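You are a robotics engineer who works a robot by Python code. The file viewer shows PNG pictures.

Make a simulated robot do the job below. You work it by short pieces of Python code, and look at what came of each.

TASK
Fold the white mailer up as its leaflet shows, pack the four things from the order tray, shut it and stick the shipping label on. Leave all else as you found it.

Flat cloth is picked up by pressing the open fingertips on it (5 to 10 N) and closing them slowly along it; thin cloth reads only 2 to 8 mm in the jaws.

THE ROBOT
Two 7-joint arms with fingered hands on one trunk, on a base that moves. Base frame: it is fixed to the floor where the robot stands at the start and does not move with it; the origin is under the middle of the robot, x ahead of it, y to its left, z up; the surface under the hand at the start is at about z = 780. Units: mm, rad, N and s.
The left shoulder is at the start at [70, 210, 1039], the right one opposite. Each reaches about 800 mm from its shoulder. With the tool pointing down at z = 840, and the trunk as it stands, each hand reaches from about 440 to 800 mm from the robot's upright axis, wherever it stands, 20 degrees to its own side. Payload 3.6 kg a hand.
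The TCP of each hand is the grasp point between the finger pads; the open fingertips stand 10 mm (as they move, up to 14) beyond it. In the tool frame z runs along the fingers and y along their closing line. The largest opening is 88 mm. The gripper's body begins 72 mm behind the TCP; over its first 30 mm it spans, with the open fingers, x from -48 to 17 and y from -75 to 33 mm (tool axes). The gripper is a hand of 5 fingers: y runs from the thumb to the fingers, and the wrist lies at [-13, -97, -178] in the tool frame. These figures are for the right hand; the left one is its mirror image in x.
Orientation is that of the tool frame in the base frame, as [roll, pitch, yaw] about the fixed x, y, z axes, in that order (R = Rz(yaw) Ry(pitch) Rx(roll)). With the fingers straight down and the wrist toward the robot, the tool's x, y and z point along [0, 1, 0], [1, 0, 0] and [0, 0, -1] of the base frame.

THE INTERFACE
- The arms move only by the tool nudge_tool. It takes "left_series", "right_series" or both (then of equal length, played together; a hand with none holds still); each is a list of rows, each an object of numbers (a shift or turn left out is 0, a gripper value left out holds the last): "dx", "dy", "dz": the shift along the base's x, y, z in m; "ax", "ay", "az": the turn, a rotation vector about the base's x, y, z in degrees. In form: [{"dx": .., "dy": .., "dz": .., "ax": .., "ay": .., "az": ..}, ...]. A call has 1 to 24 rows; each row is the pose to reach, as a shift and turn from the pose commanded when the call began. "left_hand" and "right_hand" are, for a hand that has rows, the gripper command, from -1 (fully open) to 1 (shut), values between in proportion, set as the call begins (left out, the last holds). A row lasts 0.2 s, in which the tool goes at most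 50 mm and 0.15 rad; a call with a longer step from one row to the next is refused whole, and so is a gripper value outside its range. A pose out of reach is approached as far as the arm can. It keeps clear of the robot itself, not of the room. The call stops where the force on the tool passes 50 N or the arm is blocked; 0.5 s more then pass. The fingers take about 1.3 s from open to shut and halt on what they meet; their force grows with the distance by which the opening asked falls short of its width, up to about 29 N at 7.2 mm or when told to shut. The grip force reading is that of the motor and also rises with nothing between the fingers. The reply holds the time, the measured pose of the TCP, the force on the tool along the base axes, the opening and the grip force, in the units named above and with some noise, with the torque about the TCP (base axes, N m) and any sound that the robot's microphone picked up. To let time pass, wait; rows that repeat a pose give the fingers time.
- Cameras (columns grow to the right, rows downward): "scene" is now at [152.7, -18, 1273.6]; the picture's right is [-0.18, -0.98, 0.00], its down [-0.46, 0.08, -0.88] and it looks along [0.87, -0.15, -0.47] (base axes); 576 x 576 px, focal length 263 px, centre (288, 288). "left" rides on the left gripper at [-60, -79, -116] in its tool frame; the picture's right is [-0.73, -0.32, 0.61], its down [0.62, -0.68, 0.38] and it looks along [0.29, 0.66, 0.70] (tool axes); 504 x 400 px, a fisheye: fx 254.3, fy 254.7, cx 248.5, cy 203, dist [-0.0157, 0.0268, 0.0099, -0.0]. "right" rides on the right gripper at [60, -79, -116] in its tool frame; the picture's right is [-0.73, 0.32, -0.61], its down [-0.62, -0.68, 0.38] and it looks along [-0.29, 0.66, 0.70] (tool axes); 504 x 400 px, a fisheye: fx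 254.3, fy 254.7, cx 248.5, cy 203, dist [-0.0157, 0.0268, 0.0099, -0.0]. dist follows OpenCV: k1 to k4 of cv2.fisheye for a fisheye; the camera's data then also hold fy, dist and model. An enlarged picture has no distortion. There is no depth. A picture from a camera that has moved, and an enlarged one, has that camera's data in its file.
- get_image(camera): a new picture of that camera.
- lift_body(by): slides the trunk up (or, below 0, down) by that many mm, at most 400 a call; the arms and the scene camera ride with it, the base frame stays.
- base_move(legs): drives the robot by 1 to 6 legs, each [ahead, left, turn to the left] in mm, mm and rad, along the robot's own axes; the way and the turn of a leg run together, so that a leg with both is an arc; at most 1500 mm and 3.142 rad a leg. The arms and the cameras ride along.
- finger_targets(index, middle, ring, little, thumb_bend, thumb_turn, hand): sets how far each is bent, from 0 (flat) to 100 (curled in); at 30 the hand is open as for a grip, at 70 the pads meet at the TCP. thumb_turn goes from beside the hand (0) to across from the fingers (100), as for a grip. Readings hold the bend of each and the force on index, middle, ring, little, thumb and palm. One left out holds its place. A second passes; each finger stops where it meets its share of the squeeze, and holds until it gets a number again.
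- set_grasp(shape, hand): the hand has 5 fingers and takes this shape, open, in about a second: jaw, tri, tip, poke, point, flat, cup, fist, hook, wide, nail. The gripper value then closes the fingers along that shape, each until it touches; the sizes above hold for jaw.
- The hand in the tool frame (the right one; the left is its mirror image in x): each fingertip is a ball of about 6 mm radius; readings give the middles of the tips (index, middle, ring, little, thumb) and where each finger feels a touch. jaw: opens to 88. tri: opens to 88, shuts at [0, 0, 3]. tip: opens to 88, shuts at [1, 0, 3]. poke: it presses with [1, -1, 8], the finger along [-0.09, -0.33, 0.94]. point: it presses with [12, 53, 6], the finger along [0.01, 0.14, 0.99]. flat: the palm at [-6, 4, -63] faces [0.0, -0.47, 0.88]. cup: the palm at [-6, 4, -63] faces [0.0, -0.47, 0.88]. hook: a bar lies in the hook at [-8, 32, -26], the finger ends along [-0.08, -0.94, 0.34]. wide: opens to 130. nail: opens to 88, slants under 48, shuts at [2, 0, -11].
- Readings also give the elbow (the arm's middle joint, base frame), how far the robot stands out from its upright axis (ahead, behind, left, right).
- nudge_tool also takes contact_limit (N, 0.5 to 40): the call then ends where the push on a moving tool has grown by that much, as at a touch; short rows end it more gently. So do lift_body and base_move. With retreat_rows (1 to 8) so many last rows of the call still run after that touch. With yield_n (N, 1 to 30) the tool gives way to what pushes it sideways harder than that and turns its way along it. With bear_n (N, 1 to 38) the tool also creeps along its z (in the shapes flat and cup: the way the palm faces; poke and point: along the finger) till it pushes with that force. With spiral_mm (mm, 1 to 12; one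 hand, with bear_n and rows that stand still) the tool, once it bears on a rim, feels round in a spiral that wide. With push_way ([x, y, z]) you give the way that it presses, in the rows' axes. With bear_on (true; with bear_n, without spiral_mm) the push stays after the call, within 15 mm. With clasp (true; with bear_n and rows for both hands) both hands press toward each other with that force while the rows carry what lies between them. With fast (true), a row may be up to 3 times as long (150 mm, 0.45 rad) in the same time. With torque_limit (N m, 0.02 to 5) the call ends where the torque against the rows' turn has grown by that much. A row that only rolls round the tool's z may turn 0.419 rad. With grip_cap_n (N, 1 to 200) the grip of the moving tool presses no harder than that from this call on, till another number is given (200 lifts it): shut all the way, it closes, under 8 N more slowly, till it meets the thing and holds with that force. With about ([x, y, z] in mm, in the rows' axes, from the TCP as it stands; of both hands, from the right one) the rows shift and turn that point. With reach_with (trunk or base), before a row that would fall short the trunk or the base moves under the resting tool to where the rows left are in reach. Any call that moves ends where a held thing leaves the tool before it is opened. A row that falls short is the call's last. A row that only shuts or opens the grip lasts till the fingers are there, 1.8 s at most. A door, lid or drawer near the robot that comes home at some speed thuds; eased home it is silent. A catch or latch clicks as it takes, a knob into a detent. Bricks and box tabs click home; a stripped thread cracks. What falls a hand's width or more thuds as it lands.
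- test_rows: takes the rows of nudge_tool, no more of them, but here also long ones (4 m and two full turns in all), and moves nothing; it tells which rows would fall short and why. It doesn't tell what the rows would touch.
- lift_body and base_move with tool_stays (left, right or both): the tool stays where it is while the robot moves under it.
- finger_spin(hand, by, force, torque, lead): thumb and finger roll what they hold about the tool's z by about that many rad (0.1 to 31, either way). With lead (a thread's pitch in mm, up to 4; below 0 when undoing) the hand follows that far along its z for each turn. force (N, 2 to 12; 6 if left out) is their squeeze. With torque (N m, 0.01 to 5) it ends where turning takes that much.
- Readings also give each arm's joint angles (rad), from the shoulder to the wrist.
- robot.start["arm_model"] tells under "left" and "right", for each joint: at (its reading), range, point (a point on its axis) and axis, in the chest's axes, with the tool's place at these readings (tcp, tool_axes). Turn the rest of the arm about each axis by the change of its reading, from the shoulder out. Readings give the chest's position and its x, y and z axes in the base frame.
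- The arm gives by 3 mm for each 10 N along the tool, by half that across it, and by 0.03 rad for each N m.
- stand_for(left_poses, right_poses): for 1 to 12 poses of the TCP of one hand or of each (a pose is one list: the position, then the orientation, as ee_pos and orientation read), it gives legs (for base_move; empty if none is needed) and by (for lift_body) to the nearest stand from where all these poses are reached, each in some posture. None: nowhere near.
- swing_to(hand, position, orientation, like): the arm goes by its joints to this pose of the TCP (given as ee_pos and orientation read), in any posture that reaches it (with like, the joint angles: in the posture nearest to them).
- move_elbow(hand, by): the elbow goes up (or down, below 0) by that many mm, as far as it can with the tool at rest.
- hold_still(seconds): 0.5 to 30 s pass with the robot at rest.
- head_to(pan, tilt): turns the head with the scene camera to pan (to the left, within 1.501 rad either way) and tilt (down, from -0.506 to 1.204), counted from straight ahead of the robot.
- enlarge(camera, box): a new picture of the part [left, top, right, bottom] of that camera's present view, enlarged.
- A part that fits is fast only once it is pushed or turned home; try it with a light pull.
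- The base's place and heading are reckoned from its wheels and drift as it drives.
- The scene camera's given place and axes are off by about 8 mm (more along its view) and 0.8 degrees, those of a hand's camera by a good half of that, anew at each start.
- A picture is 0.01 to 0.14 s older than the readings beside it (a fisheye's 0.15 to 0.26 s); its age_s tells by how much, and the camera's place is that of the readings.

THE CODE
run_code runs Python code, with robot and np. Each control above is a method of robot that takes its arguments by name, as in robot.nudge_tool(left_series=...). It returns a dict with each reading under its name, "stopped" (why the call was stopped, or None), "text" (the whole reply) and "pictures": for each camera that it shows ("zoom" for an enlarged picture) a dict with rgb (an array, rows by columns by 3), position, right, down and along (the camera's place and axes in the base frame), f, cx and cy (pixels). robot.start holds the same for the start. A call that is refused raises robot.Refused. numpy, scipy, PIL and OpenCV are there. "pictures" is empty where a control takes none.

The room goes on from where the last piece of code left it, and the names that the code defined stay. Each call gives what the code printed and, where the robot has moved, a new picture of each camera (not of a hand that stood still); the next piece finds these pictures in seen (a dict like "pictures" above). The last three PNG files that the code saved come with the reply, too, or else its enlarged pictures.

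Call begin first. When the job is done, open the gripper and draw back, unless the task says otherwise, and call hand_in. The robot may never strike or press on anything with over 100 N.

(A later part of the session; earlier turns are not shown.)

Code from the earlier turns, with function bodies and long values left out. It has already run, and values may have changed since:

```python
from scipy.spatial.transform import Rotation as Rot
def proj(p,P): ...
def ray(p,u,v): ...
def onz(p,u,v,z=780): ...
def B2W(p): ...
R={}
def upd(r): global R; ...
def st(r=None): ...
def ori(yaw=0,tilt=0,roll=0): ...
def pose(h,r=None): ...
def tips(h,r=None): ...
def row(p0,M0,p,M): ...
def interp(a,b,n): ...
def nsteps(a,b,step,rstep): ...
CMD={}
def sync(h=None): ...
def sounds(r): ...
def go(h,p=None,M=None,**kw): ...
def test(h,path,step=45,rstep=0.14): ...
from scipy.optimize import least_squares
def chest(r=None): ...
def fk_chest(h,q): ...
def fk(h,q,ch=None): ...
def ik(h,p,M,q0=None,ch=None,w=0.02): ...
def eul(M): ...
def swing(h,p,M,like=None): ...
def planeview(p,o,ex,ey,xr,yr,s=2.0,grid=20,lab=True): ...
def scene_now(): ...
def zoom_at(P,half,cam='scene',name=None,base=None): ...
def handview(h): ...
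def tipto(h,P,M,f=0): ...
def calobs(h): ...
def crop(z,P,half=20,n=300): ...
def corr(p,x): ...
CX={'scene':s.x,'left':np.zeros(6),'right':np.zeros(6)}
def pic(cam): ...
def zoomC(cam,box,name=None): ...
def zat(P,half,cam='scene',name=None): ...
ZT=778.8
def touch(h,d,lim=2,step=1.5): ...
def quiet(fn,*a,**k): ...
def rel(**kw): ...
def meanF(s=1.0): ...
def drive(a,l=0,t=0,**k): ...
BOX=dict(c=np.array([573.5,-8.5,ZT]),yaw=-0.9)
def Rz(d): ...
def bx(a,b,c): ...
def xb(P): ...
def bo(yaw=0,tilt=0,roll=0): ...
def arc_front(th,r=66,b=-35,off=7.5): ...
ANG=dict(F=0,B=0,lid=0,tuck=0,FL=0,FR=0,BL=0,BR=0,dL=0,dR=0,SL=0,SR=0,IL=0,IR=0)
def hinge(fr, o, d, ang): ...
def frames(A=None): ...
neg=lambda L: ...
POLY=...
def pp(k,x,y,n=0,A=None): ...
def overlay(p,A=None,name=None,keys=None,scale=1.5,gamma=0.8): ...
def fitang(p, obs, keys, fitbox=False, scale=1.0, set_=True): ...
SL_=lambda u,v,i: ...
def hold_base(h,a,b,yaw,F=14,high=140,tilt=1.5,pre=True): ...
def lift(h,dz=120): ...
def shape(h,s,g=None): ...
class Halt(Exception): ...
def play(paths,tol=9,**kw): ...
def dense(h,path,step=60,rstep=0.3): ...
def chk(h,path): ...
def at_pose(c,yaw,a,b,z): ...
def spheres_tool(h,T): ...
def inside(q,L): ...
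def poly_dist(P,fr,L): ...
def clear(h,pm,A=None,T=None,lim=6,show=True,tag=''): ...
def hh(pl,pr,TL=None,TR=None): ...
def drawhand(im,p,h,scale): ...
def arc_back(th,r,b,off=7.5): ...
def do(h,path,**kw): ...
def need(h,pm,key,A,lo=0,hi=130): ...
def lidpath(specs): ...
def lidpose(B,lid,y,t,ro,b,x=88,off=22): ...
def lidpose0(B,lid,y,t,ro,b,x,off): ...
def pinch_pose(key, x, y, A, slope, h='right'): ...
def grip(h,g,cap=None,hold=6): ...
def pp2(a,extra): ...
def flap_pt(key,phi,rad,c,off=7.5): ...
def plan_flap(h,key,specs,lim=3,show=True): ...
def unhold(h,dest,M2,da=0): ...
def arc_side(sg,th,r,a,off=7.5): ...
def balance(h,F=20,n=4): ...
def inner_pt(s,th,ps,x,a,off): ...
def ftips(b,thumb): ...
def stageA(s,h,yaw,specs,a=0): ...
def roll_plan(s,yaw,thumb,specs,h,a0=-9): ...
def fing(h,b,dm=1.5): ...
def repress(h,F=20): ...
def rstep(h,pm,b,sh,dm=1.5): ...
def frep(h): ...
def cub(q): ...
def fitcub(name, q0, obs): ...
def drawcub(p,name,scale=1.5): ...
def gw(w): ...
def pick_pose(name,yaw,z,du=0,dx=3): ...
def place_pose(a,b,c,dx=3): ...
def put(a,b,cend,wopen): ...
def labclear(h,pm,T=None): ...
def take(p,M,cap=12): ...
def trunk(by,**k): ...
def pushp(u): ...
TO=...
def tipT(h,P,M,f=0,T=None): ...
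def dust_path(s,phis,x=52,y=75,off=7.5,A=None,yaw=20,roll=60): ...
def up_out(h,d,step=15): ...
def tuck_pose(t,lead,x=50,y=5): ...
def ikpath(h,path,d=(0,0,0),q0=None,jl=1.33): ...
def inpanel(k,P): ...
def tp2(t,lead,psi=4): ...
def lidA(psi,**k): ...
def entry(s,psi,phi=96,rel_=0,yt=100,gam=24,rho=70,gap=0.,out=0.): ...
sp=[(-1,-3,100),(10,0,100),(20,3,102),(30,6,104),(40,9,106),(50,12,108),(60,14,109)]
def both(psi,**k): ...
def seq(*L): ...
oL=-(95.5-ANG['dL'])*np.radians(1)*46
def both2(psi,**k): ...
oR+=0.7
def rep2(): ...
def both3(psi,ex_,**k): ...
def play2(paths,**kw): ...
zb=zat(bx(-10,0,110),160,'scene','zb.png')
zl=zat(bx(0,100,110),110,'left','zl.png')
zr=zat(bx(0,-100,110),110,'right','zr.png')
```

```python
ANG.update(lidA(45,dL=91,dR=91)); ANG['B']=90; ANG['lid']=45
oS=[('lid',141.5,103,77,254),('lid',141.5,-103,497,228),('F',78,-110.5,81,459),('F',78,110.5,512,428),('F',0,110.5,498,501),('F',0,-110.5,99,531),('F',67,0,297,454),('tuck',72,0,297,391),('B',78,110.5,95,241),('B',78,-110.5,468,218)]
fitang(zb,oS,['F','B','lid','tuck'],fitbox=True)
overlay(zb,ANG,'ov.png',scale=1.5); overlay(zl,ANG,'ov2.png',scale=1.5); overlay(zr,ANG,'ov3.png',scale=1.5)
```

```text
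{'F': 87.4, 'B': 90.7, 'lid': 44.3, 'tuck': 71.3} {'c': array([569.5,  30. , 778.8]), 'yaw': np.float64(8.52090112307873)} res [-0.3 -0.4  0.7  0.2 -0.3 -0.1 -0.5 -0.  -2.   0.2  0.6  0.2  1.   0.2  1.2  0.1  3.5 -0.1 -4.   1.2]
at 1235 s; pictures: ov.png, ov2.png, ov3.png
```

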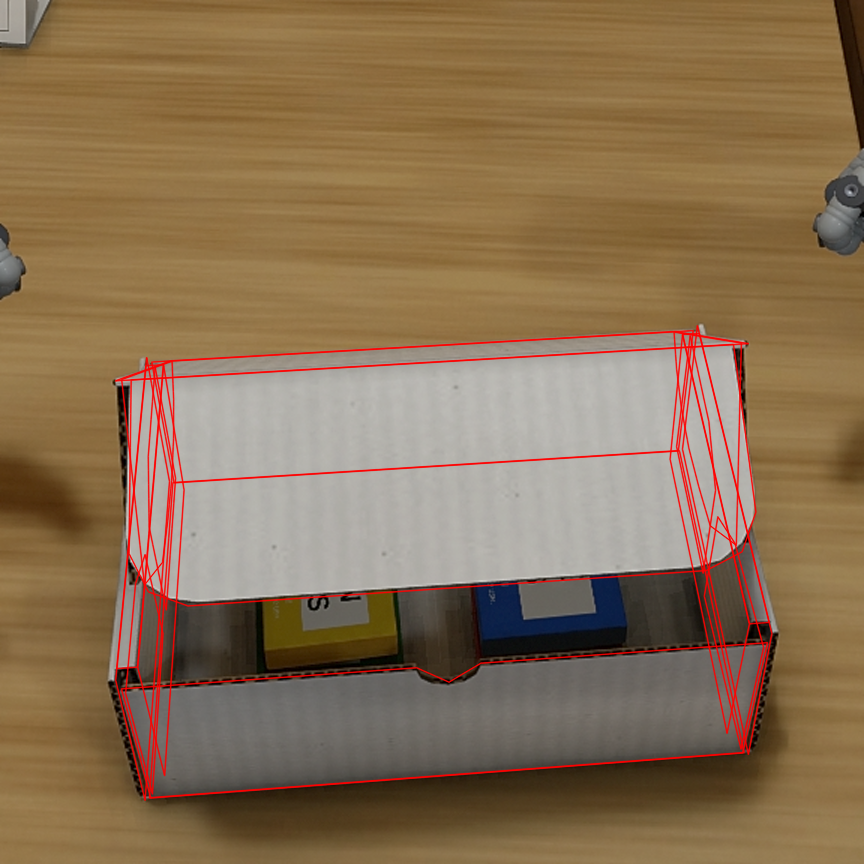

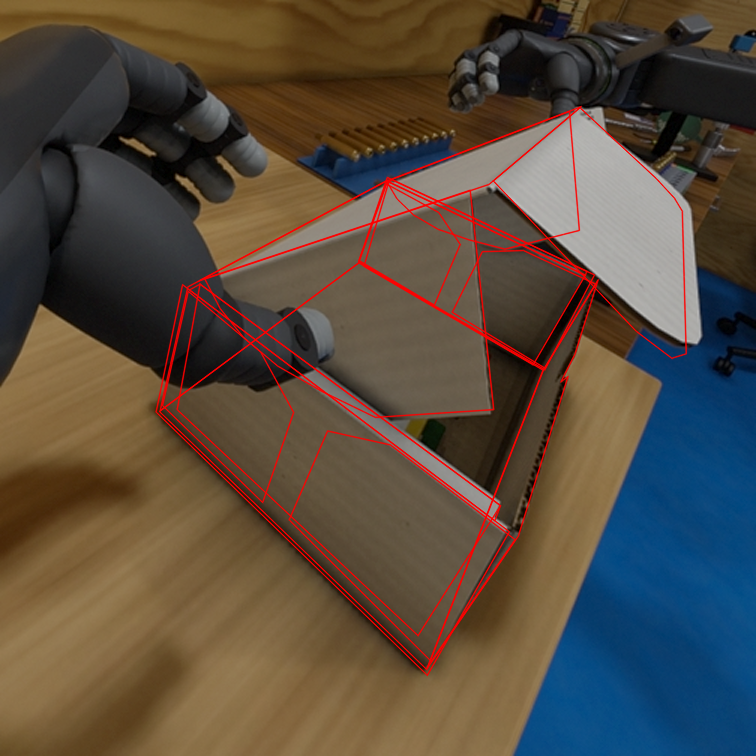

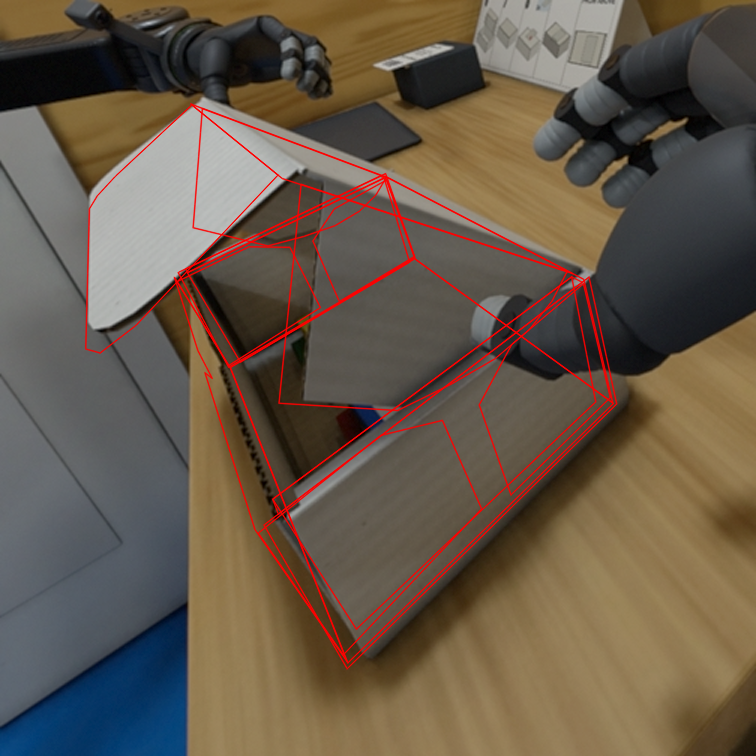

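```python
ANG['tuck']=68.5
# trim the right camera's mount from the box's corners
obsR=[(pp('lid',141.5,-103,-1.5),200,113),(pp('dR',70,110,-1.5),203,266),(pp('F',78,110.5),188,346),(bx(-73,-114,1),248,437),(bx(73,-114,1),422,264),(pp('lid',141.5,103,-1.5),137,66)]
def fR(x):
    q=corr(zr,x); return np.r_[np.concatenate([(proj(q,P)-[u,v])*np.linalg.norm(P-q['position'])/q['f'] for P,u,v in obsR]),x[:3]/4,x[3:]/0.008]
s_=least_squares(fR,np.zeros(6)); print(s_.x.round(3),s_.fun.round(1)); CX['right']=s_.x
Z=Rz(BOX['yaw'])
Mbr=Z@Rot.from_euler('y',10,degrees=True).as_matrix()@ori(-26,0,-70)
def brace(gap=0,out=0): return tipT('left',bx(80.7+gap,84+out,58),Mbr)
clear('left',brace(),T=TO['left'],lim=8); print(xb(brace()[0]+np.array(TO['left'])@Mbr.T).round(0))
print(chk('left',[brace(12,70),brace(8,0),brace()]))
TR=np.array(R['right_fingertips'])
def tuck_in(psi,tau,gap=0,b=45,yaw=10,yl=122):
    A=lidA(psi,tuck=tau); Fr=frames(A)
    def f(x):
        M=bo(yaw,x[0]); Pf=pp('lid',yl,b,-(7.5+gap),A); T=TR@M.T
        i=int(np.argmin(T[:3]@(-Fr['lid'][3]))); p=Pf-T[i]; p=p+Z[:,1]*(b-xb(p+T[4])[1]); return p,M,p+T[4]
    from scipy.optimize import brentq
    O,ex,ey,n=Fr['tuck']; t=brentq(lambda t:-(f([t])[2]-O)@n-7.5,-25,85)
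    p,M,Pt=f([t]); return (p,M),t,(Pt-O)@ex,A,xb(Pt),xb(pp('tuck',72,0,-1.5,A))
tspec=[(45,60,6),(45,70,5),(45,82,4),(46,95,3),(47,107,1),(54,107,0),(60,107,0),(66,106,0)]
ptk=[]
for s in tspec:
    pm,t,x,A,Pt,tip=tuck_in(*s); ptk.append(pm); clear('right',pm,A,lim=4,tag=(s,round(t),round(x),Pt.round(0).tolist(),tip.round(0).tolist(),hh(brace(),pm,TL=TO['left'])[0]))
print(chk('right',[(ptk[0][0]+[0,-150,70],ptk[0][1]),(ptk[0][0]+[0,0,50],ptk[0][1])]+ptk))
```

```text
[-3.7 -0.2 -1.4 -0.  -0.   0. ] [ 1.4  0.  -0.8 -0.7 -0.8 -0.5  0.9  0.5 -0.6  0.7 -0.3 -0.  -0.9 -0.  -0.4 -1.3 -1.1  1.3]
 left B/index:1 B/middle:1 B/ring:2 SL/little:7 BL/ring:7 SL/ring:7 B/little:8 BL/little:8
[[ 81.  84.  58.]
 [ 81.  87.  44.]
 [ 82.  94.  32.]
 [ 88. 112.  24.]
 [ -7. 130.  69.]]
True
((45, 60, 6), -1, 33, [-62.0, 45.0, 178.0], [-98.0, 0.0, 162.0], 114) right tuck/thumb:-1
((45, 70, 5), 4, 35, [-63.0, 45.0, 172.0], [-94.0, 0.0, 150.0], 114) right tuck/thumb:-1
((45, 82, 4), 12, 38, [-63.0, 45.0, 163.0], [-87.0, 0.0, 137.0], 113) right tuck/thumb:-1 lid/index:4
((46, 95, 3), 23, 42, [-62.0, 45.0, 150.0], [-77.0, 0.0, 123.0], 112) right tuck/thumb:-1 lid/index:3
((47, 107, 1), 35, 48, [-59.0, 45.0, 136.0], [-65.0, 0.0, 112.0], 106) right tuck/thumb:-1 lid/index:1 lid/middle:3
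((54, 107, 0), 42, 49, [-66.0, 45.0, 119.0], [-68.0, 0.0, 95.0], 101) right tuck/thumb:-1 lid/index:0 lid/middle:2
((60, 107, 0), 48, 49, [-69.0, 45.0, 104.0], [-68.0, 0.0, 80.0], 96) right tuck/thumb:-1 lid/index:-0 lid/middle:2 lid/ring:4
((66, 106, 0), 53, 49, [-72.0, 45.0, 89.0], [-69.0, 0.0, 66.0], 91) right tuck/thumb:-1 lid/index:0 lid/middle:2 F/thumb:2 lid/ring:3
True
at 1235 s; pictures: scene
```

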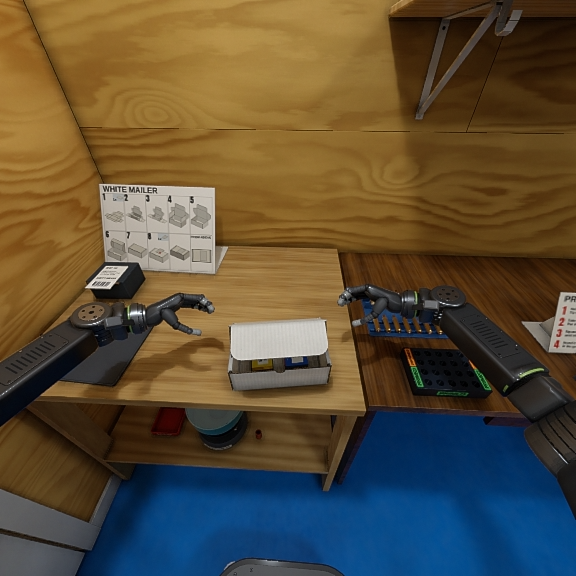

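```python
do('left',[(brace(14,80)[0]+[0,0,40],Mbr),brace(14,70)],step=20,grip={'left':-1})
do('left',[brace(9,0)],step=10,keep=True,contact_limit=3); do('left',[brace(1,0)],step=2,keep=True,contact_limit=3); frep('left')
do('right',[(ptk[0][0]+[0,-190,70],ori(15,0,20)),(ptk[0][0]+[0,-60,60],ptk[0][1]),(ptk[0][0]+[0,0,45],ptk[0][1])],step=25)
play({'right':[ptk[0]]},step=6,keep=True,contact_limit=3); frep('right'); st()
zl=zat(bx(-40,60,120),110,'left','zl.png')
```

```text
[0.9 0.8 0.1] [0.1, 0.0, 0.0, 0.0, 0.0, 0.0] [30.0, 31.0, 30.0, 34.0, 33.0, 97.0] [[84.1, 85.4, 57.8], [82.6, 89.0, 43.6], [84.7, 94.3, 31.6], [-3.7, 131.3, 69.6]] None
[-0.7  0.2 -0.3] [0.0, 0.0, 0.0, 0.0, 0.1, 0.1] [49.0, 49.0, 49.0, 49.0, 49.0, 100.0] [[-4.4, 61.2, 176.7], [-1.4, 47.9, 177.3], [1.2, 33.7, 179.9], [-61.8, 46.2, 179.6]] None
t=1248.4 stop=None
 left: W[594.  145.4 840.1] F[ 0.7 -0.1  0.4] w=83.1 jaw ff=[0.0, 0.1, 0.1, 0.0, 0.1, 0.0] elb[283.9 365.6 991. ]
 right: W[530.1  76.4 959.8] F[-0.7  0.2 -0.3] w=46.2 jaw ff=[0.0, 0.0, 0.0, 0.0, 0.1, 0.1] elb[ 395.7 -248.5 1206.8]
at 1248 s; pictures: scene, right, left, zl.png
```

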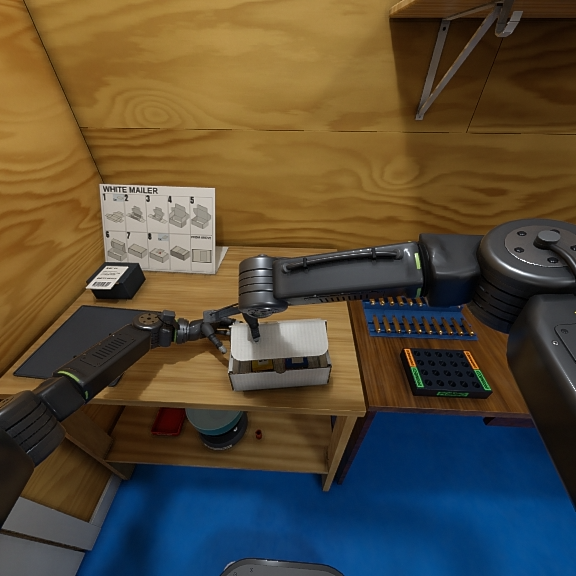

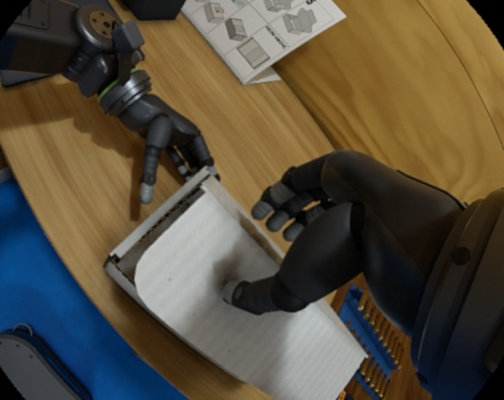

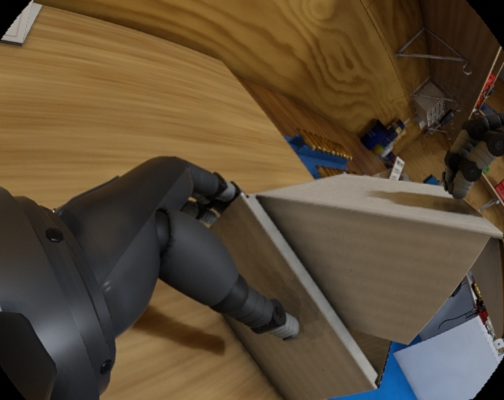

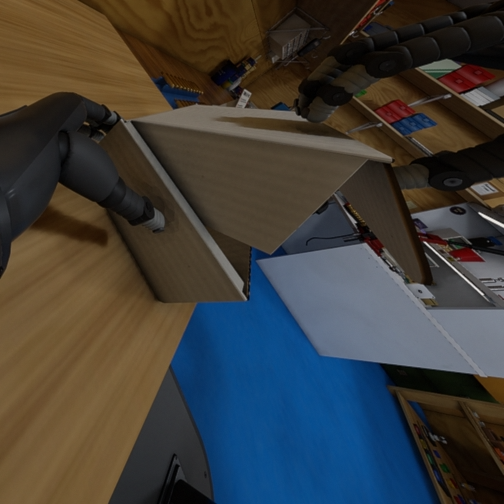

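```python
for i in range(1,5):
    play2({'right':[ptk[i]]},step=3,rstep=0.05,keep=True,contact_limit=8); rep2()
    if R['stopped']: break
frep('right')
zl=zat(bx(-40,60,110),90,'left','zl.png'); overlay(zl,lidA(47,tuck=107),'ov.png',scale=1.5)
```

```text
[ 0.   1.1 -0.5] [0.1, 0.0, 0.1, 0.0, 0.0, 0.0] [-0.5  0.9  2. ] [0.0, 0.0, 0.0, 0.0, 1.1, 0.0]
[-0.6  0.7  0. ] [0.0, 0.0, 0.0, 0.1, 0.0, 0.0] [-1.5 -0.3  0.8] [0.1, 0.0, 0.0, 0.0, 2.2, 0.0]
[-0.2  0.1 -0.8] [0.0, 0.0, 0.0, 0.0, 0.1, 0.0] [-2.5 -0.7  2.3] [0.0, 0.0, 0.0, 0.0, 3.2, 0.0]
[0.  1.  0.2] [0.1, 0.5, 0.1, 0.0, 0.0, 0.0] [-3.3 -0.   2.2] [0.0, 0.0, 0.0, 0.0, 3.7, 0.0]
[-3.3 -0.   2.2] [0.0, 0.0, 0.0, 0.0, 3.7, 0.0] [49.0, 49.0, 49.0, 49.0, 46.0, 100.0] [[-12.0, 60.2, 171.1], [-9.5, 46.9, 172.0], [-8.5, 32.3, 174.1], [-59.4, 48.0, 137.7]] [None, None, None, None, [-4.3, -31.4, 9.1]]
at 1254 s; pictures: scene, right, zl.png, ov.png
```

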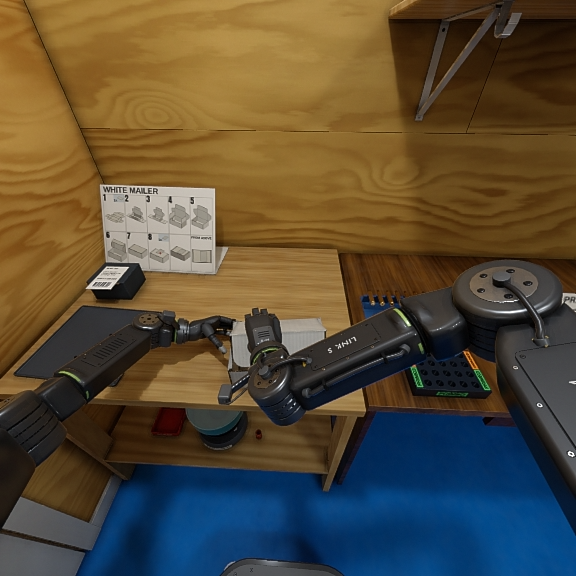

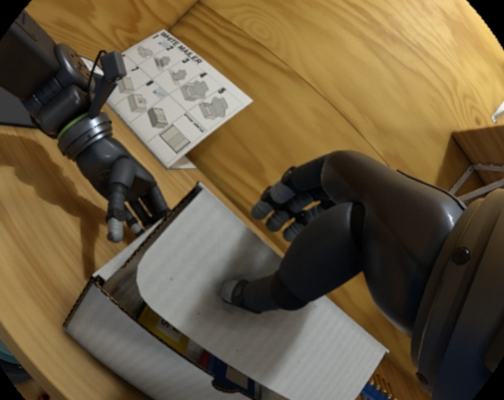

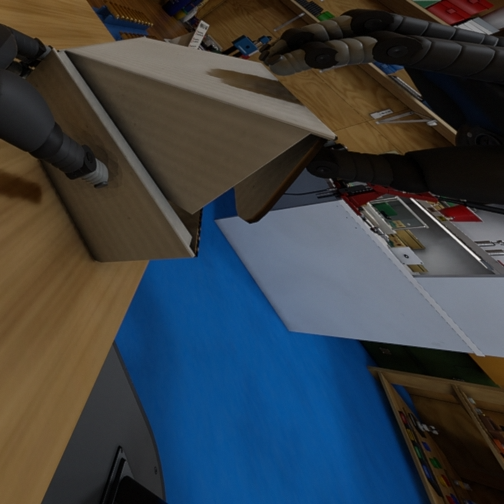

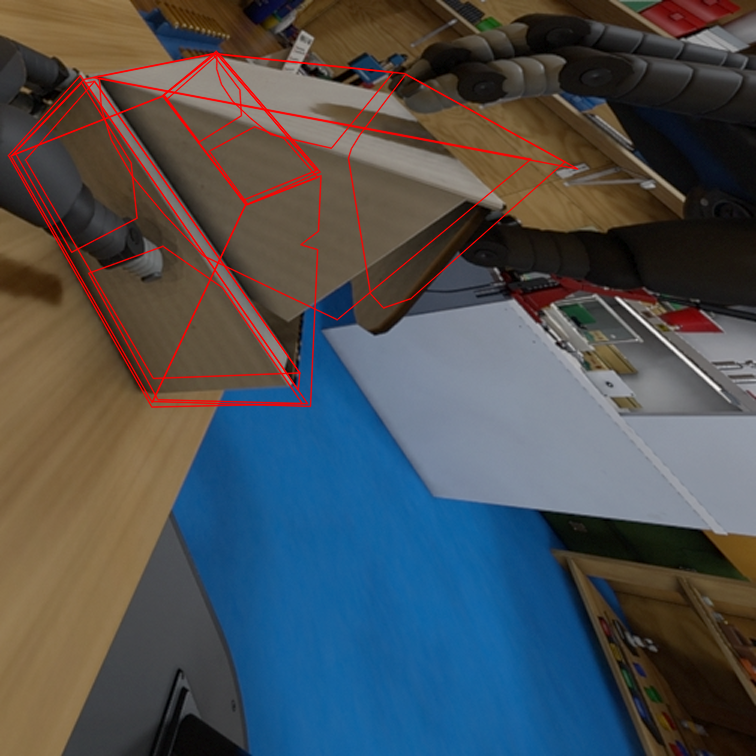

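```python
zr=zat(bx(-65,60,100),100,'right','zr.png')
zb=zat(bx(-20,0,100),160,'scene','zb.png')
```

```text
at 1254 s; pictures: zr.png, zb.png
```

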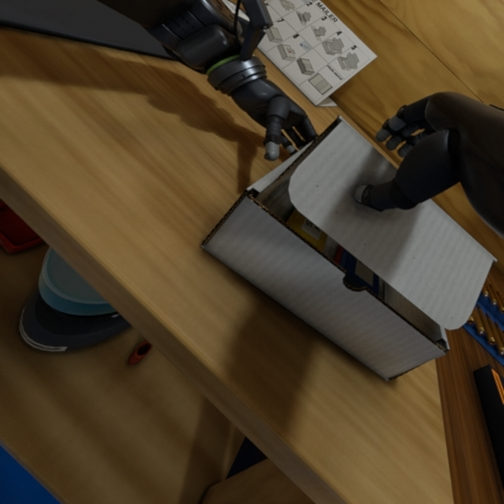

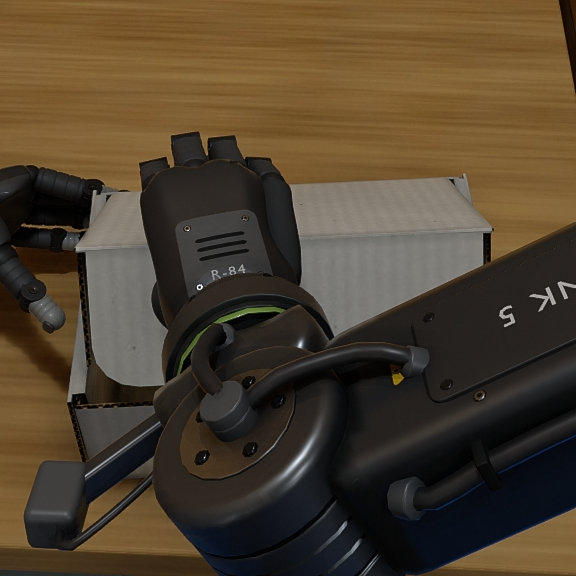

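```python
ANG.update(lid=52,tuck=95)
obs=[('lid',141.5,103,336,139,zl),('dL',70,-110,192,213,zl),('F',78,-110.5,197,257,zl),
 ('lid',141.5,103,341,117,zr),('lid',141.5,-103,497,260,zr),('F',78,-110.5,250,196,zr),('F',78,110.5,447,351,zr),('F',0,-110.5,205,249,zr),('F',0,110.5,389,379,zr),('F',67,0,348,288,zr),
 ('lid',141.5,103,76,248,zb),('lid',141.5,-103,493,229,zb),('F',78,-110.5,75,406,zb),('tuck',72,70,135,386,zb)]
fitang(zb,obs,['F','B','lid','tuck'],fitbox=True)
print([inpanel('tuck',t).round(1) for t in tips('right')[[4]]],[inpanel('lid',t).round(1) for t in tips('right')[:3]], xb(pp('tuck',72,0,-1.5)).round(1), xb(pp('F',78,0,1.5)).round(1))
overlay(zl,ANG,'ov.png',scale=1.5); overlay(zr,ANG,'ov2.png',scale=1.5); print(xb(tips('left')).round(0))
```

```text
{'F': 86.8, 'B': 91.8, 'lid': 52.2, 'tuck': 84.8} {'c': array([576.7,  31.3, 778.8]), 'yaw': np.float64(7.417070603431978)} res [ 4.4 -1.8 -2.9 -2.9 -2.  -0.3 -5.5 -0.9  0.7 -0.3 -3.6 -0.1  3.1  0.6 -0.6 -0.1 -0.6 -0.1 -0.5 -2.2 -0.3 -0.6  0.1 -0.7  0.5 -1.6  7.1  2.8]
[array([34.1, 46.4, -1.2])] [array([127.2,  59.5, -20.8]), array([125.5,  46.2, -23.1]), array([125.8,  31.7, -25.6])] [-92.8  -0.  109.4] [-75.6  -0.   79.5]
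[[ 76.  86.  57.]
 [ 74.  90.  44.]
 [ 75.  96.  31.]
 [ 78. 115.  23.]
 [-14. 131.  69.]]
at 1254 s; pictures: ov.png, ov2.png
```

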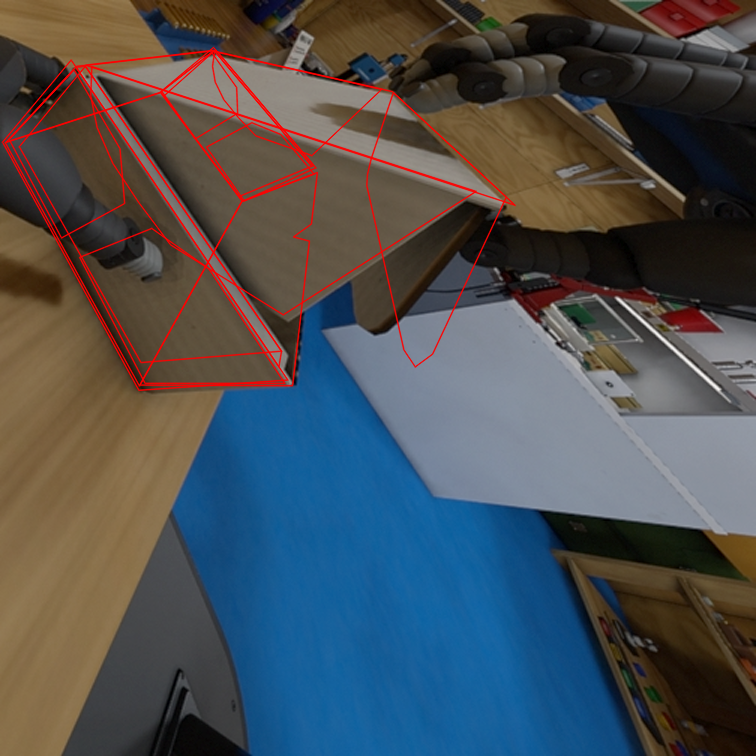

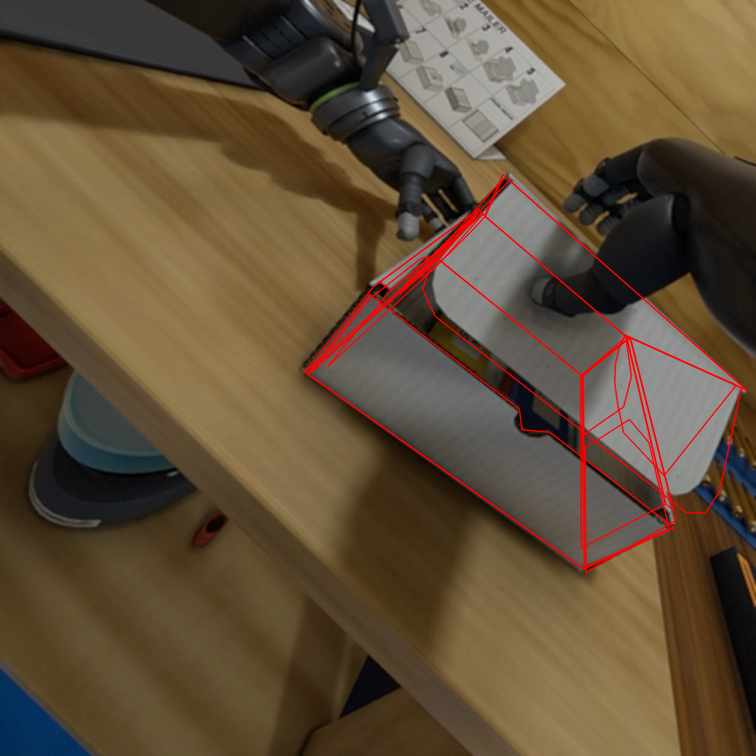

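```python
ANG['tuck']=95.5; POLY['tuck']=[(0,-98),(52,-98),(64,-92),(69,-80),(69,80),(64,92),(52,98),(0,98)]
TR=np.array(R['right_fingertips'])
psi0=ANG['B']-90+ANG['lid']
def tuck_in2(psi,tau,gap,x=34.5,b=46.4,yaw=10):
    A=lidA(psi,tuck=tau); Fr=frames(A); Pt=pp('tuck',x,b,-7.5,A); O,ex,ey,n=Fr['lid']
    def f(t):
        M=bo(yaw,t); p=Pt-M@TR[4]; return p,M,(-(p+TR[:3]@M.T-O)@n).min()-7.5-gap
    from scipy.optimize import brentq
    t=brentq(lambda t:f(t)[2],-20,80); p,M,_=f(t)
    print((psi,tau,gap),'tilt',round(t),'thumb',xb(Pt).round(0),'tip',xb(pp('tuck',69,0,-1.5,A)).round(0),'finger x',((p+TR[:3]@M.T-O)@ex).round(0))
    return p,M
print(xb(tips('right')[4]).round(1))
q1=[tuck_in2(psi0,101,9),tuck_in2(psi0+0.5,109,4)]
sync('right')
play2({'right':q1},step=1.5,rstep=0.04,contact_limit=6); rep2(); frep('right')
zl=zat(bx(-50,80,100),60,'left','zl.png'); overlay(zl,lidA(psi0+0.5,tuck=109),'ov.png',scale=1.5)
zr=zat(bx(-65,60,100),70,'right','zr.png')
```

```text
[-67.6  46.4 137.7]
(54.0, 101, 9) tilt 27 thumb [-66.  46. 135.] tip [-75.  -0. 101.] finger x [117. 115. 116.]
(54.5, 109, 4) tilt 18 thumb [-62.  46. 131.] tip [-66.  -0.  96.] finger x [103. 102. 102.]
[ 1.2 -0.9 -0.2] [0.3, 1.4, 0.1, 0.0, 0.0, 0.0] [-3.2 -1.2  2.6] [0.0, 0.1, 0.0, 0.0, 4.6, 0.0]
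[-3.2 -1.2  2.6] [0.0, 0.1, 0.0, 0.0, 4.6, 0.0] [49.0, 49.0, 49.0, 49.0, 50.0, 100.0] [[-7.4, 59.4, 148.0], [-4.6, 46.1, 148.8], [-2.8, 31.7, 151.3], [-63.6, 44.8, 130.4]] [None, None, None, None, [-0.4, -27.2, 4.8]]
at 1257 s; pictures: scene, right, left, zl.png, ov.png, zr.png
```

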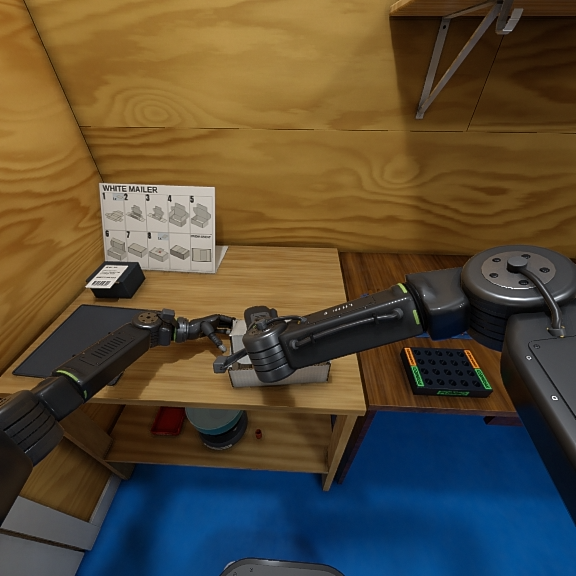

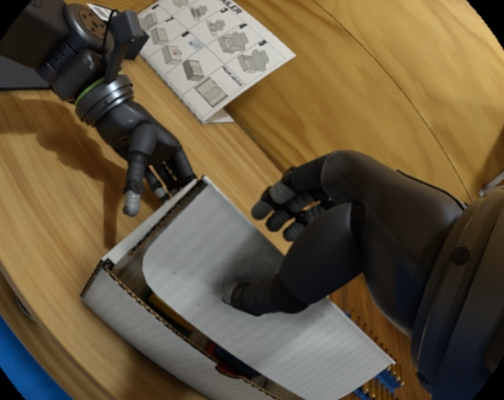

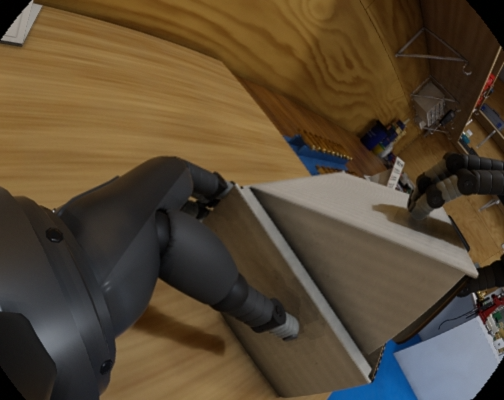

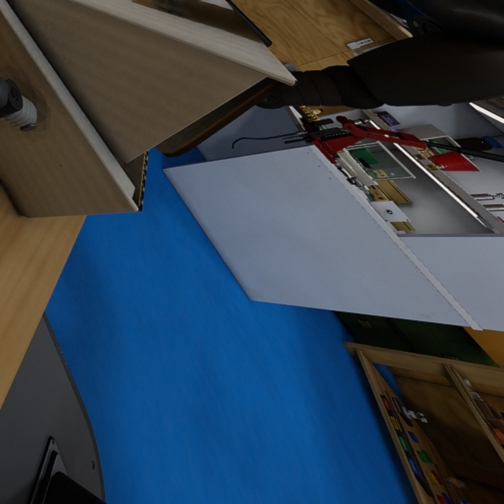

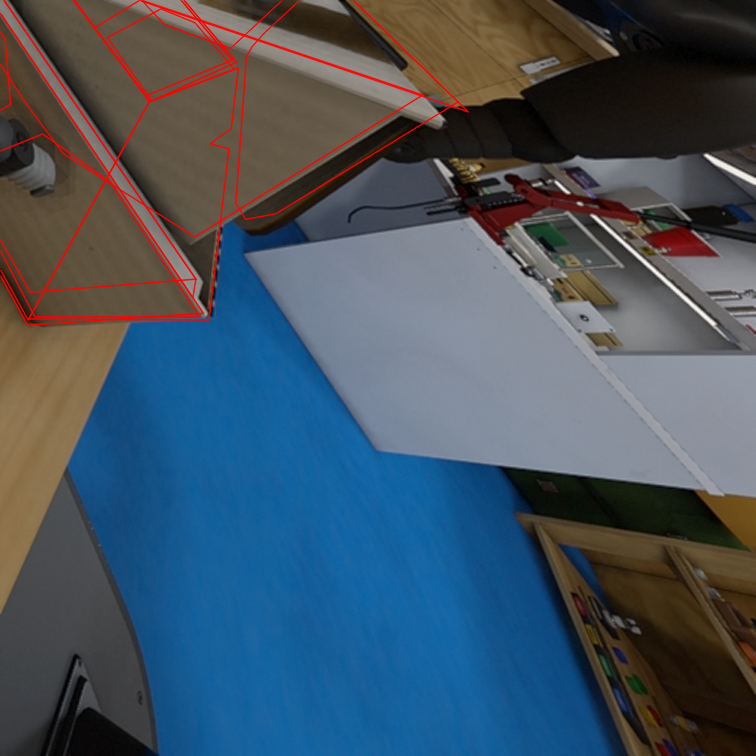

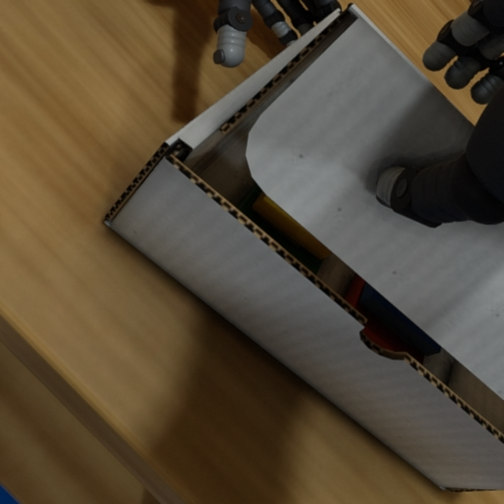

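```python
def onb(p,u,v,b):
    o=xb(np.asarray(p['position'])); d=Rz(-BOX['yaw'])@ray(p,u,v); return o+d*(b-o[1])/d[1]
K=onb(zl,296,84,103); Tp=onb(zl,162,154,80); Ft=onb(zl,140,210,110.5); Dt=onb(zl,127,163,103); Fb=onb(zl,22,216,114)
print('crease',K.round(1),'tip',Tp.round(1),'front top',Ft.round(1),'front bottom',Fb.round(1),'dust tip',Dt.round(1), 'cam',xb(zl['position']).round(0))
H=np.array([70.5,0,79.5]); print('radius tip',np.hypot(*(Tp-H)[[0,2]]),'wall',np.hypot(*(Ft-H)[[0,2]]),'crease',np.hypot(*(K-H)[[0,2]]),'len',np.hypot(*(Tp-K)[[0,2]]))
for u,v in [(290,226),(440,344),(258,185)]:
    print([xb(onz(zr,u,v,ZT+c)).round(1) for c in (Tp[2],)])
print([xb(onz(zr,u,v,ZT+79.5)).round(1) for u,v in [(178,156),(350,303),(500,432)]])
```

```text
crease [-46.6 103.  156.7] tip [-73.9  80.   91.4] front top [-75.9 110.5  80.8] front bottom [-72.3 114.    7.5] dust tip [-60.8 103.   84.8] cam [ 15. 224. 161.]
radius tip 144.88011434377472 wall 146.40633558382524 crease 140.24137688166593 len 70.79446182576615
[array([-73.3,  58.8,  91.4])]
[array([-70.5, -20.1,  91.4])]
[array([-69.3,  77.6,  91.4])]
[array([-73.1, 105.9,  79.5]), array([-74.1,  18.4,  79.5]), array([-75.4, -69.9,  79.5])]
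at 1257 s; pictures: none, as the robot has not moved
```

```python
def meas():
    global zl,zr
    zl=zat(bx(-50,80,100),60,'left','zl.png'); zr=zat(bx(-65,60,100),70,'right','zr.png')
play2({'right':[(CMD['right'][0]+Z@[5,0,0.3],CMD['right'][1])]},step=1,keep=True,contact_limit=6); rep2(); frep('right'); meas()
```

```text
[ 2.2 -0.1  0.3] [0.4, 1.9, 0.2, 0.1, 0.1, 0.0] [-4.3 -1.5  1.7] [0.1, 0.1, 0.1, 0.1, 4.8, 0.0]
[-4.3 -1.5  1.7] [0.1, 0.1, 0.1, 0.1, 4.8, 0.0] [49.0, 49.0, 49.0, 49.0, 49.0, 100.0] [[-3.7, 59.8, 148.0], [-0.9, 46.5, 148.8], [0.9, 32.1, 151.3], [-58.8, 45.7, 131.3]] [None, None, None, None, [-0.8, -26.1, 4.9]]
at 1259 s; pictures: scene, right, zl.png, zr.png
```

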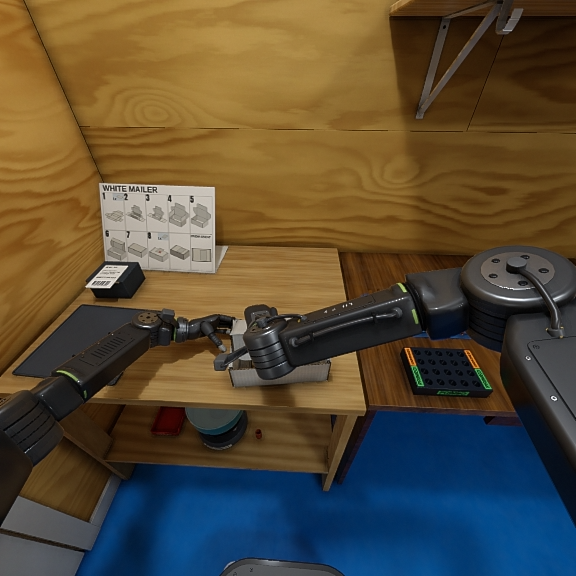

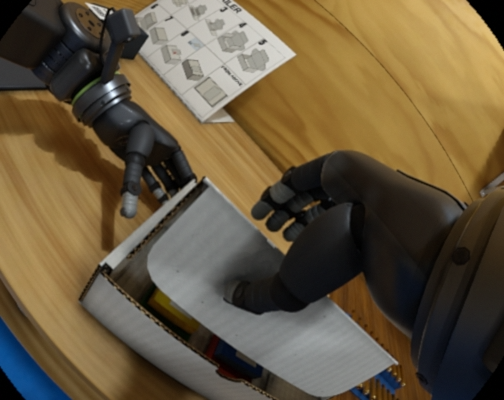

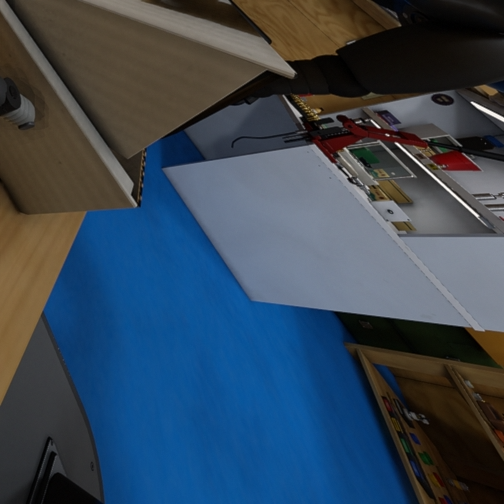

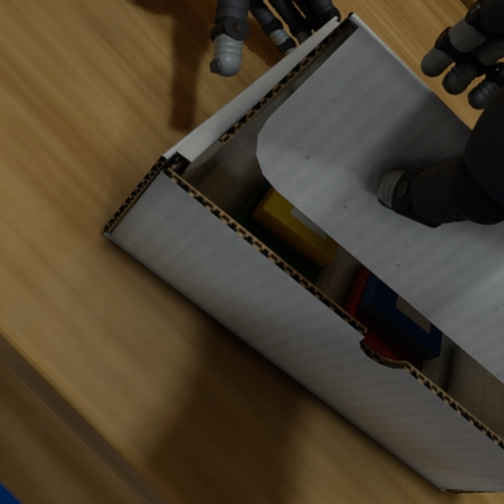

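```python
K=onb(zl,296,75,103); Ft=onb(zl,138,205,110.5); print(K.round(1),Ft.round(1))
print([xb(onz(zr,u,v,ZT+91)).round(1) for u,v in [(293,205),(440,325),(500,373)]])
print([xb(onz(zr,u,v,ZT+79.5)).round(1) for u,v in [(173,172),(350,316),(500,444)]])
Hw=bx(72,0,79.5); ax=Z@[0,-1,0]
def about(pm,deg,P=None):
    Q=Rot.from_rotvec(ax*np.radians(deg)).as_matrix(); P=Hw if P is None else P; return (P+Q@(pm[0]-P),Q@pm[1])
# bring the fingers down onto the lid first, turning about the thumb's tip
pm0=CMD['right']; Pth=tips('right')[4]
psi_now=np.degrees(np.arctan2(72-K[0],K[2]-79.5)); ANG['B']=90.5; ANG['lid']=psi_now-0.5
print(psi_now,[inpanel('lid',t).round(1) for t in tips('right')[:3]])
```

```text
[-44.2 103.  158.9] [-74.1 110.5  82.1]
[array([-61.8,  64.8,  91. ]), array([-59.8, -17.3,  91. ]), array([-58.5, -55.1,  91. ])]
[array([-74.4, 105.8,  79.5]), array([-73.9,  18.3,  79.5]), array([-75.3, -69.5,  79.5])]
55.649401692190814 [array([101.2,  59.8, -13.8]), array([ 99.3,  46.5, -16.1]), array([ 99.3,  32.1, -19.2])]
at 1259 s; pictures: none, as the robot has not moved
```

```python
pm1=about(pm0,-5,Pth); pm1=(pm1[0]+Z@[-1,0,0],pm1[1])
path=[pm1]+[about(pm1,d) for d in (4,8,12,16.5)]
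print([xb(p+M@TR[4]).round(0).tolist() for p,M in path], chk('right',path))
for pm in path:
    play2({'right':[pm]},step=2,rstep=0.04,keep=True,contact_limit=6); rep2()
    if R['stopped']: break
frep('right'); meas()
```

```text
[[-58.0, 46.0, 131.0], [-61.0, 46.0, 122.0], [-64.0, 46.0, 112.0], [-66.0, 46.0, 103.0], [-67.0, 46.0, 92.0]] True
[4.9 0.4 0.1] [3.2, 1.4, 0.0, 0.1, 0.0, 0.0] [-3.5 -3.   2.3] [0.0, 0.0, 0.0, 0.1, 4.3, 0.0]
[ 5.5  0.  -0.2] [5.0, 0.1, 0.0, 0.0, 0.0, 0.0] [-4.1 -1.1  2.8] [0.0, 0.0, 0.0, 0.0, 3.9, 0.0]
[4.5 1.1 0.5] [4.3, 0.1, 0.0, 0.1, 0.0, 0.0] [-3.  -1.2  2.7] [0.3, 0.1, 0.1, 0.0, 3.2, 0.1]
[ 4.   0.8 -0.1] [3.6, 0.0, 0.1, 0.0, 0.0, 0.0] [-2.6 -0.7  2.1] [1.3, 0.0, 0.0, 0.0, 2.5, 0.0]
[ 4.8  1.2 -0.8] [3.5, 0.0, 0.0, 0.0, 0.0, 0.0] [-0.9  0.7  2.3] [1.9, 0.1, 0.1, 0.0, 2.7, 0.1]
[-0.9  0.7  2.3] [1.9, 0.1, 0.1, 0.0, 2.7, 0.1] [49.0, 49.0, 49.0, 49.0, 49.0, 100.0] [[-17.7, 58.6, 119.5], [-15.0, 45.3, 120.5], [-13.8, 30.9, 123.4], [-66.8, 44.0, 90.7]] [[5.3, 25.9, 5.1], None, None, None, [-0.1, -24.9, 4.7]]
at 1266 s; pictures: scene, right, zl.png, zr.png
```

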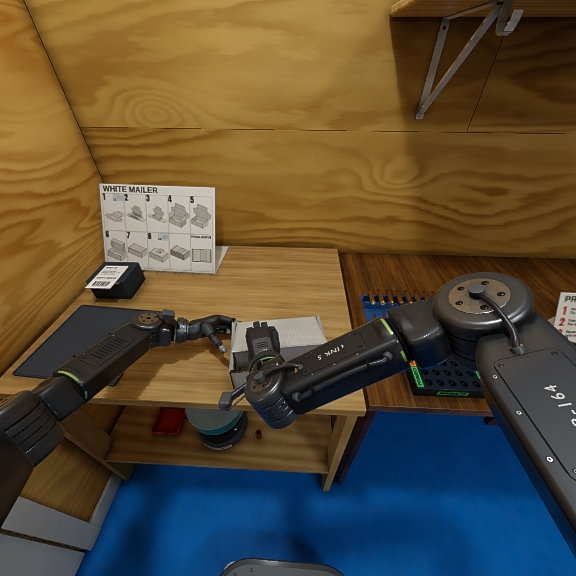

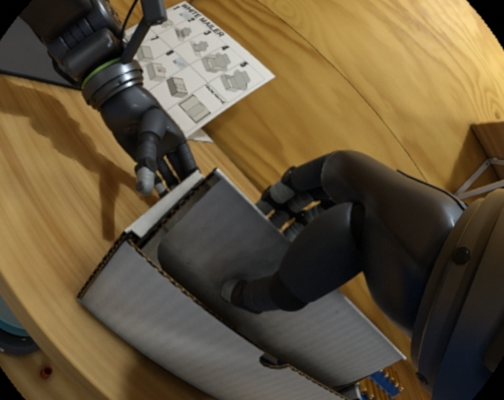

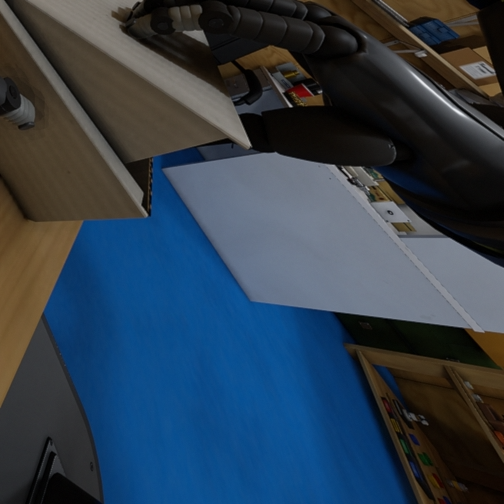

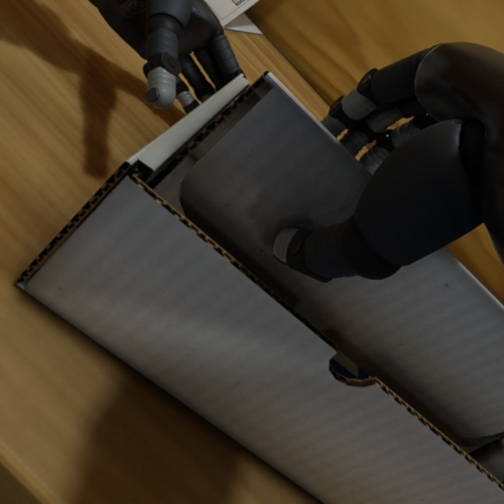

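```python
Pi=tips('right')[0]; pm=pose('right')
ANG['lid']=69.5; print(inpanel('lid',Pi).round(1))
s1=about(pm,-14,Pi); s1=(s1[0]+Z@[-3,0,1],s1[1])
s2=about(pm,-28,Pi); s2=(s2[0]+Z@[-9,0,2],s2[1])
M3=bo(2,2); s3=tipto('right',bx(-32,50,104),M3,0)
for q in (s1,s2,s3): print(xb(q[0]+np.array(R['right_fingertips'])@q[1].T)[[0,1,4]].round(0).tolist())
assert chk('right',[s1,s2,s3])
sync('right')
for q in (s1,s2,s3):
    play2({'right':[q]},step=2.5,rstep=0.05,keep=True,contact_limit=7); rep2()
frep('right'); meas()
```

```text
[98.  58.6 -6.9]
[[-21.0, 59.0, 120.0], [-18.0, 45.0, 121.0], [-75.0, 44.0, 105.0]]
[[-27.0, 58.0, 121.0], [-24.0, 45.0, 121.0], [-84.0, 44.0, 119.0]]
[[-32.0, 50.0, 104.0], [-31.0, 36.0, 104.0], [-90.0, 43.0, 102.0]]
[1.8 1.2 0.2] [1.6, 0.1, 0.1, 0.1, 0.0, 0.1] [-1.1 -1.4  3.1] [1.7, 3.3, 0.1, 0.1, 2.3, 0.0]
[-0.4  0.2  0. ] [0.3, 0.1, 0.0, 0.0, 0.1, 0.0] [-0.6 -0.4  1.1] [0.0, 0.9, 0.0, 0.0, 0.0, 0.1]
[0.6 0.2 0.2] [0.1, 0.1, 0.0, 0.0, 0.0, 0.0] [2.1 0.2 2.1] [0.0, 2.5, 0.0, 0.0, 0.1, 0.0]
[2.1 0.2 2.1] [0.0, 2.5, 0.0, 0.0, 0.1, 0.0] [49.0, 49.0, 49.0, 49.0, 49.0, 100.0] [[-32.5, 51.1, 106.0], [-30.6, 37.5, 105.9], [-29.5, 22.7, 109.4], [-89.6, 44.5, 104.4]] [None, [-10.6, 29.6, 9.8], None, None, None]
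at 1272 s; pictures: scene, right, zl.png, zr.png
```

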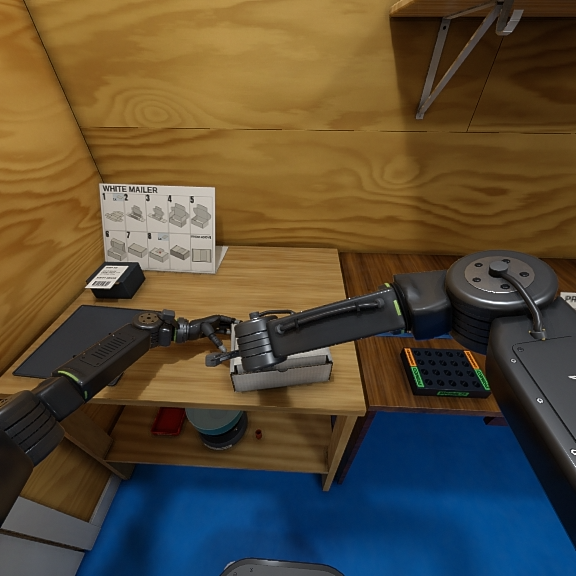

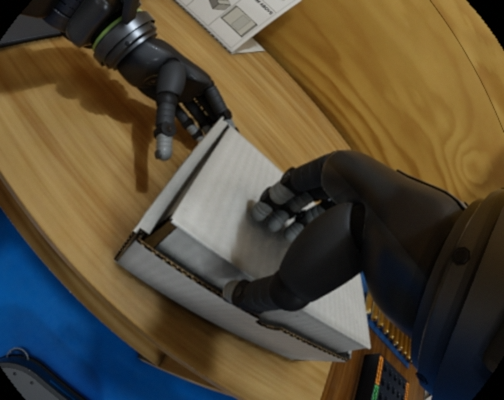

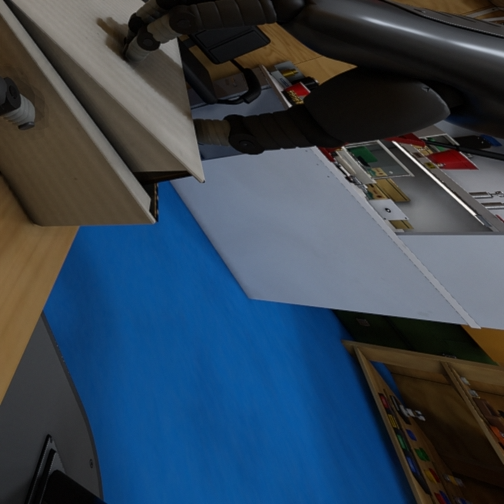

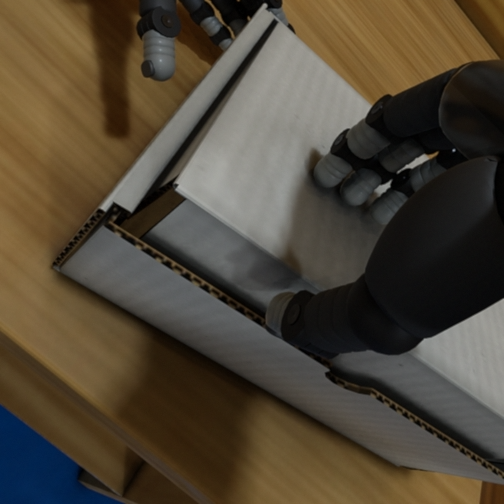

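```python
M4=bo(4,-6)
for c in (97,91,87.5):
    q=tipto('right',bx(-36,46,c),M4,0)
    play2({'right':[q]},step=2,rstep=0.05,keep=True,contact_limit=6,quiet=True); print(c,meanF(0.5)['right'],R['right_finger forces'],xb(tips('right'))[[0,1,4]].round(1).tolist())
    if R['stopped']: break
meas()
```

```text
97 [-0.1  0.9  2.1] [1.8, 0.2, 0.0, 0.1, 0.0, 0.0] [[-32.6, 45.7, 96.8], [-31.8, 31.9, 98.6], [-91.0, 37.4, 104.2]]
91 [ 0.2 -0.3  2. ] [1.8, 0.1, 0.0, 0.0, 0.0, 0.0] [[-33.9, 45.9, 91.1], [-33.1, 32.2, 92.9], [-92.3, 37.7, 98.5]]
87.5 [0.4 0.3 1.5] [0.5, 1.4, 0.0, 0.1, 0.0, 0.1] [[-36.2, 47.3, 89.0], [-34.5, 32.0, 88.9], [-93.7, 37.5, 94.5]]
at 1276 s; pictures: scene, right, zl.png, zr.png
```

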